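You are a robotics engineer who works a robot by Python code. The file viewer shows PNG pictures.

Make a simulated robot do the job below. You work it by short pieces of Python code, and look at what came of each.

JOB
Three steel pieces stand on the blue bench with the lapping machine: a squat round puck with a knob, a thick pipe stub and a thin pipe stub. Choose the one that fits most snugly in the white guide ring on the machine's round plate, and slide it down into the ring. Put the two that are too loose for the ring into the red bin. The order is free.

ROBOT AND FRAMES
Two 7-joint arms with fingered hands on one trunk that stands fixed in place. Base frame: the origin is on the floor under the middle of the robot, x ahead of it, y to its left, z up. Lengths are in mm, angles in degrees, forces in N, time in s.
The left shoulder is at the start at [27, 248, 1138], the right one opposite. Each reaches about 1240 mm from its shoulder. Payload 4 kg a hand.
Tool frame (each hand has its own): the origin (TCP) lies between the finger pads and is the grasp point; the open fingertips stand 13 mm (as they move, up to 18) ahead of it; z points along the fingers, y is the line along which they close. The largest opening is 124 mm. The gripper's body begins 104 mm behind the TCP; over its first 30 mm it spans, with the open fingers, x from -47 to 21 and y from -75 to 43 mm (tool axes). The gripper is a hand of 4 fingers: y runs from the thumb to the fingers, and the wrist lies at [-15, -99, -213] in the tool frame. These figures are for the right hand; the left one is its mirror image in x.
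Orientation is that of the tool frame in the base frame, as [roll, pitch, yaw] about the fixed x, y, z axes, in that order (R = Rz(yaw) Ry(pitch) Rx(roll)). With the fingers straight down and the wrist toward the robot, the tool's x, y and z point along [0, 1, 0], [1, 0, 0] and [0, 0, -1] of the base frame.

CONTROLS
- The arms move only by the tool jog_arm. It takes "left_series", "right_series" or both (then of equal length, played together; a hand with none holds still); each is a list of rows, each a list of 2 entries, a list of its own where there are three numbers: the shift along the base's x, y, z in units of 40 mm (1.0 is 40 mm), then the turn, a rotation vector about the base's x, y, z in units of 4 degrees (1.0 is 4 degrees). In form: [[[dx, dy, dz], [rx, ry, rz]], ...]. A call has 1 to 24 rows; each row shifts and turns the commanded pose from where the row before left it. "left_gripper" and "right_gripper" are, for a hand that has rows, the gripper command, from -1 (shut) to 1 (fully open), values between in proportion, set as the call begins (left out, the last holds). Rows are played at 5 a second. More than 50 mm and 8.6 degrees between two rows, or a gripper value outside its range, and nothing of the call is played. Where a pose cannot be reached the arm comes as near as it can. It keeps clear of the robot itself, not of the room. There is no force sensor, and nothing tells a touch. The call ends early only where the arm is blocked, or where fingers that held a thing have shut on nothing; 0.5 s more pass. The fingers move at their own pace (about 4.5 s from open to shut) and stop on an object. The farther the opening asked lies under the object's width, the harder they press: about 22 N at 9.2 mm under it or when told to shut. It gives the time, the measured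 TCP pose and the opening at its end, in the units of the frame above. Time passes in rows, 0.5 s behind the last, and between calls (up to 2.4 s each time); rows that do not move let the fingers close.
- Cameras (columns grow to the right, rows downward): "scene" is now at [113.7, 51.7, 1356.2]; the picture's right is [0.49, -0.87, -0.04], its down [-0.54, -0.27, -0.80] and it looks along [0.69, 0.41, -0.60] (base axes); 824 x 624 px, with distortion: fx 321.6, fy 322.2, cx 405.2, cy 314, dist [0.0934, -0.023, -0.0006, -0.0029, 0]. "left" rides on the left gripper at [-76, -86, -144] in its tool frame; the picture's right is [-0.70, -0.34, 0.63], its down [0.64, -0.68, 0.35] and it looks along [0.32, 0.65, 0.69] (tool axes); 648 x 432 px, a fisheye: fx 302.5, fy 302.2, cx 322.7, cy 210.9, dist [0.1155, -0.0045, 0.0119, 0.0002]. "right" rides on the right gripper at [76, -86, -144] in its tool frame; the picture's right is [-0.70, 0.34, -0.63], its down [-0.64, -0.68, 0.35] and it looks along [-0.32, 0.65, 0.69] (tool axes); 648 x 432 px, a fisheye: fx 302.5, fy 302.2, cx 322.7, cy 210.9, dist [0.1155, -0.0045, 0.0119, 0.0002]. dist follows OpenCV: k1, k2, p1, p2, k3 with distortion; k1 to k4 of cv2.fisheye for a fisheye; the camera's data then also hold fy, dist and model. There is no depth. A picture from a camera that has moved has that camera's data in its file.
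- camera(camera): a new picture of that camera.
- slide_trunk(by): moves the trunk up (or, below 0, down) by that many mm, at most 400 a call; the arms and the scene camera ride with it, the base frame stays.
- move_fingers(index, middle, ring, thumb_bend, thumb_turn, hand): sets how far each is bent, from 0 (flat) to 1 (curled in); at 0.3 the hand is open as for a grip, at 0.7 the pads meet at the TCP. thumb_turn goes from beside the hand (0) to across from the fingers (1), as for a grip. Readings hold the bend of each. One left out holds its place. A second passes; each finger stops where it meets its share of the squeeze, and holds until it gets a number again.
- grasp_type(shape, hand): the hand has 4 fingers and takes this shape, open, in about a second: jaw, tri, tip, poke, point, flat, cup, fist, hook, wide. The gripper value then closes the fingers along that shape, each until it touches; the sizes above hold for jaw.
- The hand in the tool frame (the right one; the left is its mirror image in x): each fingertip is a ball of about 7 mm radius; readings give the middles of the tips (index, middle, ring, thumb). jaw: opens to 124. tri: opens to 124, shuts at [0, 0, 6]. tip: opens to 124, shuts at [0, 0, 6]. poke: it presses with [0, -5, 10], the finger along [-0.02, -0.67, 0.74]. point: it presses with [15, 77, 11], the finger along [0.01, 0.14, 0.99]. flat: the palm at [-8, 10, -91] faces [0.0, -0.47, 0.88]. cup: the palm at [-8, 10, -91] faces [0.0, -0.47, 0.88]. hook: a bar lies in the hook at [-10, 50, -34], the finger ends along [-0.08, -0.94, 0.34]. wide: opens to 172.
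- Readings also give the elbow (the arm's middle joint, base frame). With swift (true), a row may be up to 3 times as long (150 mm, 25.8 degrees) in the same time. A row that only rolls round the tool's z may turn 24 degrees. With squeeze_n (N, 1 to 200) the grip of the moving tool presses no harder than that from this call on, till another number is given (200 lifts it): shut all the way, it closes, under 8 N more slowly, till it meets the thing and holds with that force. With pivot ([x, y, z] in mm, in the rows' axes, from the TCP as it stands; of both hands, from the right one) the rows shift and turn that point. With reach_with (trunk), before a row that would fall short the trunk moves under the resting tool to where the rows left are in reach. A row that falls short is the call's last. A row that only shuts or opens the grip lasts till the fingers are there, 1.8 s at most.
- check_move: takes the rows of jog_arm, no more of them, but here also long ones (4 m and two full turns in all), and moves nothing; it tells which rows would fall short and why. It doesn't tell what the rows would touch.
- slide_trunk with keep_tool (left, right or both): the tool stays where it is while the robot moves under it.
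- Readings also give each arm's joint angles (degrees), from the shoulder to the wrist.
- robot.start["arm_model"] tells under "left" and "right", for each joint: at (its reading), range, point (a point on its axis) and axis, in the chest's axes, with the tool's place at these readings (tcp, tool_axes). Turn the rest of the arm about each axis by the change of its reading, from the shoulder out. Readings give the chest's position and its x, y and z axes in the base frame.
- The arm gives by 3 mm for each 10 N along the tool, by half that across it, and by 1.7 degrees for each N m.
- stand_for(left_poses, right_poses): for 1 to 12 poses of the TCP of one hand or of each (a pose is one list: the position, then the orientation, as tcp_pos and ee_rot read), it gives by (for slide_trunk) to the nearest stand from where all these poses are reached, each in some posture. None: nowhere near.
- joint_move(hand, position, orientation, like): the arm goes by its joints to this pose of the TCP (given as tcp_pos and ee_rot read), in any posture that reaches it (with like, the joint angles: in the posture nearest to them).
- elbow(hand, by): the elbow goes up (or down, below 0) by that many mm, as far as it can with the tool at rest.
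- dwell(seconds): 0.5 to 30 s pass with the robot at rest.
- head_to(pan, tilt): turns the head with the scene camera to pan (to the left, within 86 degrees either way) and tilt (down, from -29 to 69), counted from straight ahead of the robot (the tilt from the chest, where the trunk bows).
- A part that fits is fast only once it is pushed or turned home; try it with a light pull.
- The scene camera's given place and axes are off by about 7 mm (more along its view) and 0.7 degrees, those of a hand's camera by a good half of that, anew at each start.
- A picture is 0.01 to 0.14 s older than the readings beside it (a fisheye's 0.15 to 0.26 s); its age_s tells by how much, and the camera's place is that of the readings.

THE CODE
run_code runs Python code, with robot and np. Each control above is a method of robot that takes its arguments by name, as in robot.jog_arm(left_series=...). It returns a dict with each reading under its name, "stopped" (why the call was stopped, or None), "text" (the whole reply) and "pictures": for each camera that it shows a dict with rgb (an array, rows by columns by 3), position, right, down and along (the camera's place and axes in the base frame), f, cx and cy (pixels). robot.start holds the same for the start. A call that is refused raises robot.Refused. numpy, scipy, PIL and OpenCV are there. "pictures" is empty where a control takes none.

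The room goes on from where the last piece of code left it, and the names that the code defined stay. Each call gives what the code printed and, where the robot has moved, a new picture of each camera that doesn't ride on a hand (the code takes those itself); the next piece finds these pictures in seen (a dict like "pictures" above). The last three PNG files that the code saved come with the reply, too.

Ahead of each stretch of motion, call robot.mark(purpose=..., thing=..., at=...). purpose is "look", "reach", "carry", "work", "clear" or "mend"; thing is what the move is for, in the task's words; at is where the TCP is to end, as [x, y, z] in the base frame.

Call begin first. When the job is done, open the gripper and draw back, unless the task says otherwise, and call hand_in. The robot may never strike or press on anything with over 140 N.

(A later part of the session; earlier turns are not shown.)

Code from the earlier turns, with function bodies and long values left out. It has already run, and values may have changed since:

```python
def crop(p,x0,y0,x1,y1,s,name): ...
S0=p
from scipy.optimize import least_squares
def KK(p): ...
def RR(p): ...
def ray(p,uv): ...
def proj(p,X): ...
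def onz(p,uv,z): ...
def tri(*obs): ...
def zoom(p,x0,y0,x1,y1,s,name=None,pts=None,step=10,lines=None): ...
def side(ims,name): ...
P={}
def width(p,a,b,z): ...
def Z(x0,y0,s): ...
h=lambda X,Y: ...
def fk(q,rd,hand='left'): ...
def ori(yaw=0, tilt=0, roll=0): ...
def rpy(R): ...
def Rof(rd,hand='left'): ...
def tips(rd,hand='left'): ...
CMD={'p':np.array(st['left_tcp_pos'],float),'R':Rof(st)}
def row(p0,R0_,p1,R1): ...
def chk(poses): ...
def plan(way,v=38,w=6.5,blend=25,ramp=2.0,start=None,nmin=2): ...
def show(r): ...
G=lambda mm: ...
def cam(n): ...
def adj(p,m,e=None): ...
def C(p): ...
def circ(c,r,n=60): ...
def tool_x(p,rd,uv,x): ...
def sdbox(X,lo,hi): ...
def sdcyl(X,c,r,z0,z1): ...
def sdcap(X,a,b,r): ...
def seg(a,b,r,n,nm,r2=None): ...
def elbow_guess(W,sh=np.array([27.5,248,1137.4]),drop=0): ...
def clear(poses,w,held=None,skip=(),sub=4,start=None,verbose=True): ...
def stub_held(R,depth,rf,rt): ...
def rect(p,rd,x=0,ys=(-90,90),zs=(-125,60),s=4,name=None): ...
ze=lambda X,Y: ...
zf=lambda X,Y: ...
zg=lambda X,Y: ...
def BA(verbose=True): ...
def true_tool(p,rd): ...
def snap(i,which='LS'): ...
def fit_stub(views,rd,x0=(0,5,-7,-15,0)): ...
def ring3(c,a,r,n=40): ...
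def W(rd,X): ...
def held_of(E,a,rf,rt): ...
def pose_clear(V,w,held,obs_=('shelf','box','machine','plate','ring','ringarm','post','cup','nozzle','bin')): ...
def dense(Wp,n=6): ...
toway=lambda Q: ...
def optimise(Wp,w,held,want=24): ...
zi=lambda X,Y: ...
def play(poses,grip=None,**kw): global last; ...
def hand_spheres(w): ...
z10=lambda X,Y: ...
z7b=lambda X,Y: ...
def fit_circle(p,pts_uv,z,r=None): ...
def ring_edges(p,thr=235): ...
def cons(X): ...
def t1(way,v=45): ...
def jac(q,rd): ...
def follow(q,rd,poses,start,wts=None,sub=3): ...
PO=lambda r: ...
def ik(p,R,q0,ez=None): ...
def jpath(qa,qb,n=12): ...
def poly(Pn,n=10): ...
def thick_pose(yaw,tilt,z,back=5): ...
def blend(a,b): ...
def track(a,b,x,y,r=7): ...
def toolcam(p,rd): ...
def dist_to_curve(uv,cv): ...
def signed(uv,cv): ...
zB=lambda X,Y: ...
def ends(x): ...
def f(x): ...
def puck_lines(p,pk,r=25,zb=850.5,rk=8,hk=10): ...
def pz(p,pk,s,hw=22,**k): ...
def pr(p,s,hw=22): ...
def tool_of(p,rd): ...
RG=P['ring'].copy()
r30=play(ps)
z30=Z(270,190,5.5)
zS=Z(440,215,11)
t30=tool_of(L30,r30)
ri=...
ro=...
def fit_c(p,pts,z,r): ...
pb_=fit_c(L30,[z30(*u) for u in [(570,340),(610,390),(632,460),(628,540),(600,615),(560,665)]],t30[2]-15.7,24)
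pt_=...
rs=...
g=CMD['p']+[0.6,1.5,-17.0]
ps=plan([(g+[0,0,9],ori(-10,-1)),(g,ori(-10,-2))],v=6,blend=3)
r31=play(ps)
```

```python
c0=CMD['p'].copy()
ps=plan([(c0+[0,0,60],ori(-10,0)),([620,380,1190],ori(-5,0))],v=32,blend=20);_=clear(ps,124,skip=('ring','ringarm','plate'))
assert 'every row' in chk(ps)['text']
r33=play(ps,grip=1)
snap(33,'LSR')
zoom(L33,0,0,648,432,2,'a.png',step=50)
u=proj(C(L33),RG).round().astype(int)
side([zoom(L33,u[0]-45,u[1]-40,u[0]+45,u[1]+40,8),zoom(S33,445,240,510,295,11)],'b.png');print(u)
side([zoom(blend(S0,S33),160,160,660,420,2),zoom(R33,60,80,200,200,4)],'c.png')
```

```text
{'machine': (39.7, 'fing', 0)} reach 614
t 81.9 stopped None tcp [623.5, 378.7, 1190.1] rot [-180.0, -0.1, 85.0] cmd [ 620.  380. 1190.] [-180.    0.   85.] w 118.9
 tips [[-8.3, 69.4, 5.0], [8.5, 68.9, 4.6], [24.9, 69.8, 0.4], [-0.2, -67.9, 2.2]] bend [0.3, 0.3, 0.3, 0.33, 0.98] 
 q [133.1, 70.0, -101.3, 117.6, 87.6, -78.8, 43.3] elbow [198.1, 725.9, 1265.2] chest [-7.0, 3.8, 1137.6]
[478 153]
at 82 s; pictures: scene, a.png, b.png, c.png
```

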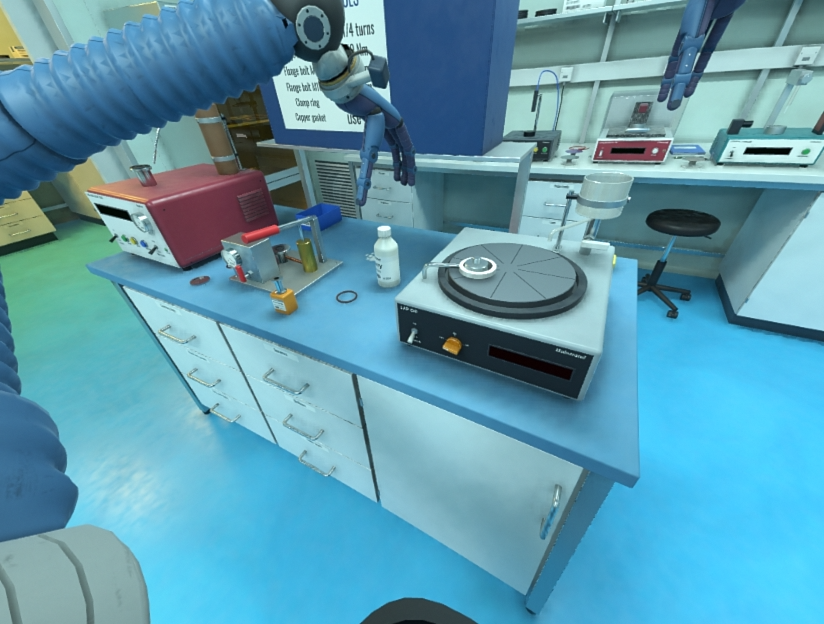

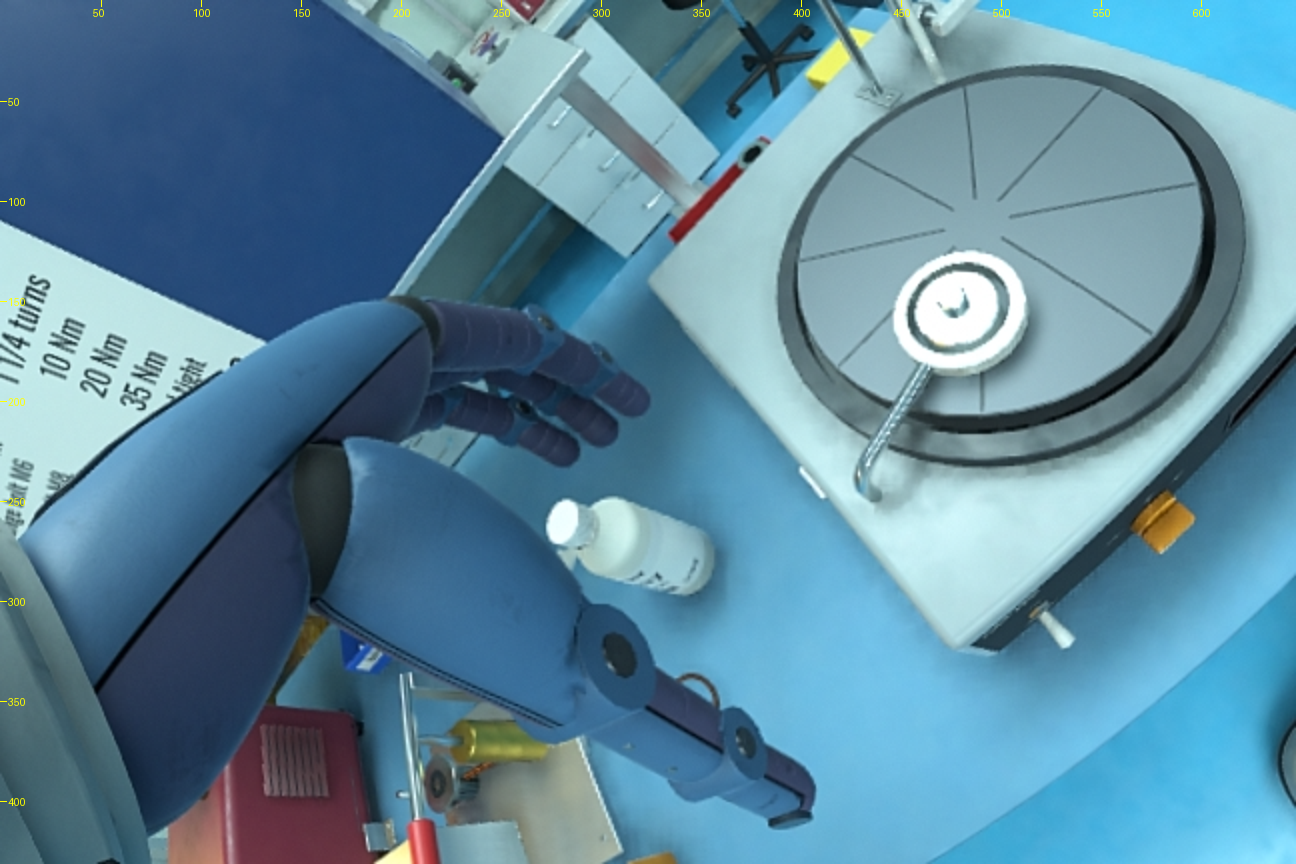

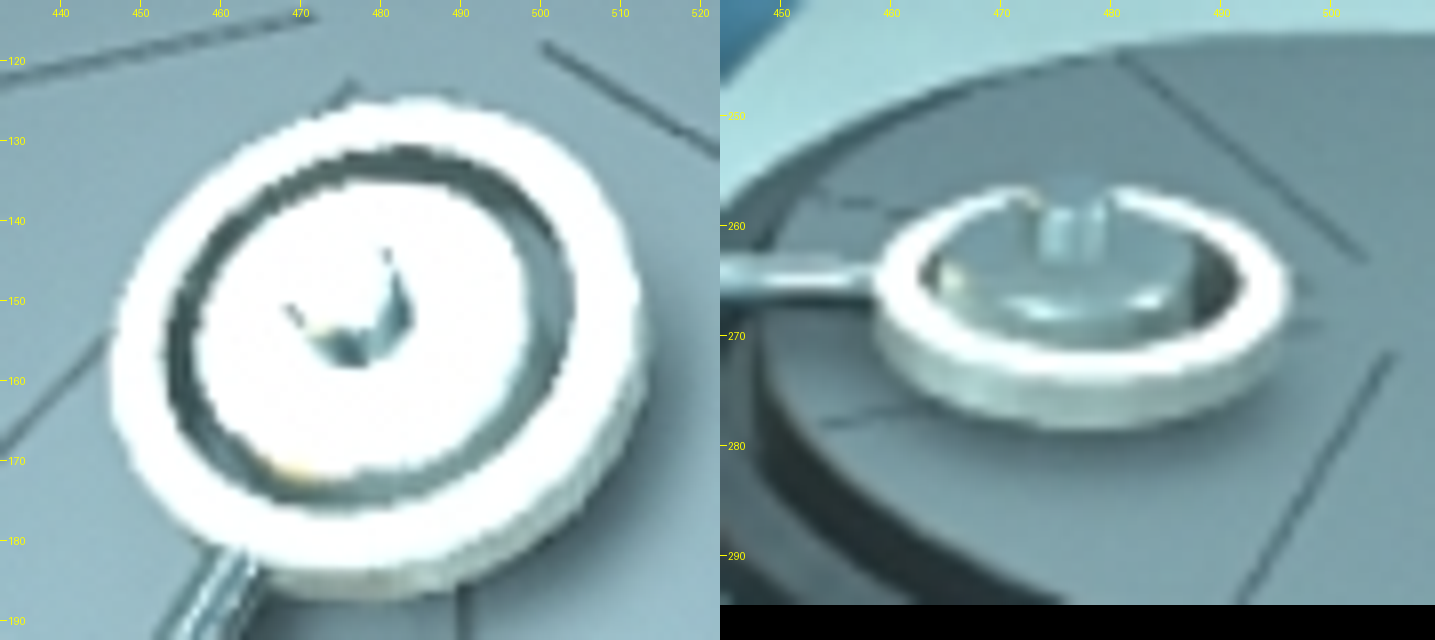

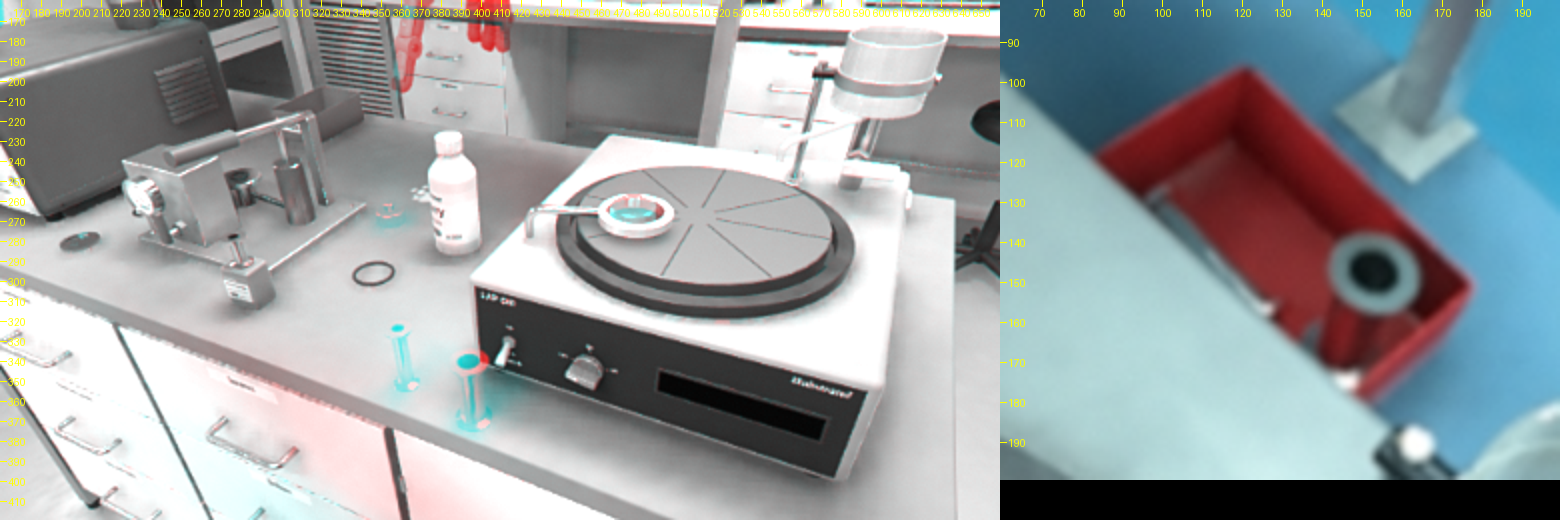

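```python
za_=Z(u[0]-45,u[1]-40,8);zs_=lambda X,Y:Z(445,240,11)(X-720,Y)
print('puck top',tri((C(L33),za_(361,329)),(C(S33),zs_(1066,252))),'plate',P['plate_c'][2],'ring',RG)
```

```text
puck top (array([ 714.4,  231.9, 1032.6]), [1.3, 1.3]) plate 1011.613529149025 ring [ 717.4  230.1 1026.2]
at 82 s; pictures: none, as the robot has not moved
```

Request:
hand_in()

```text
Handed in.
```

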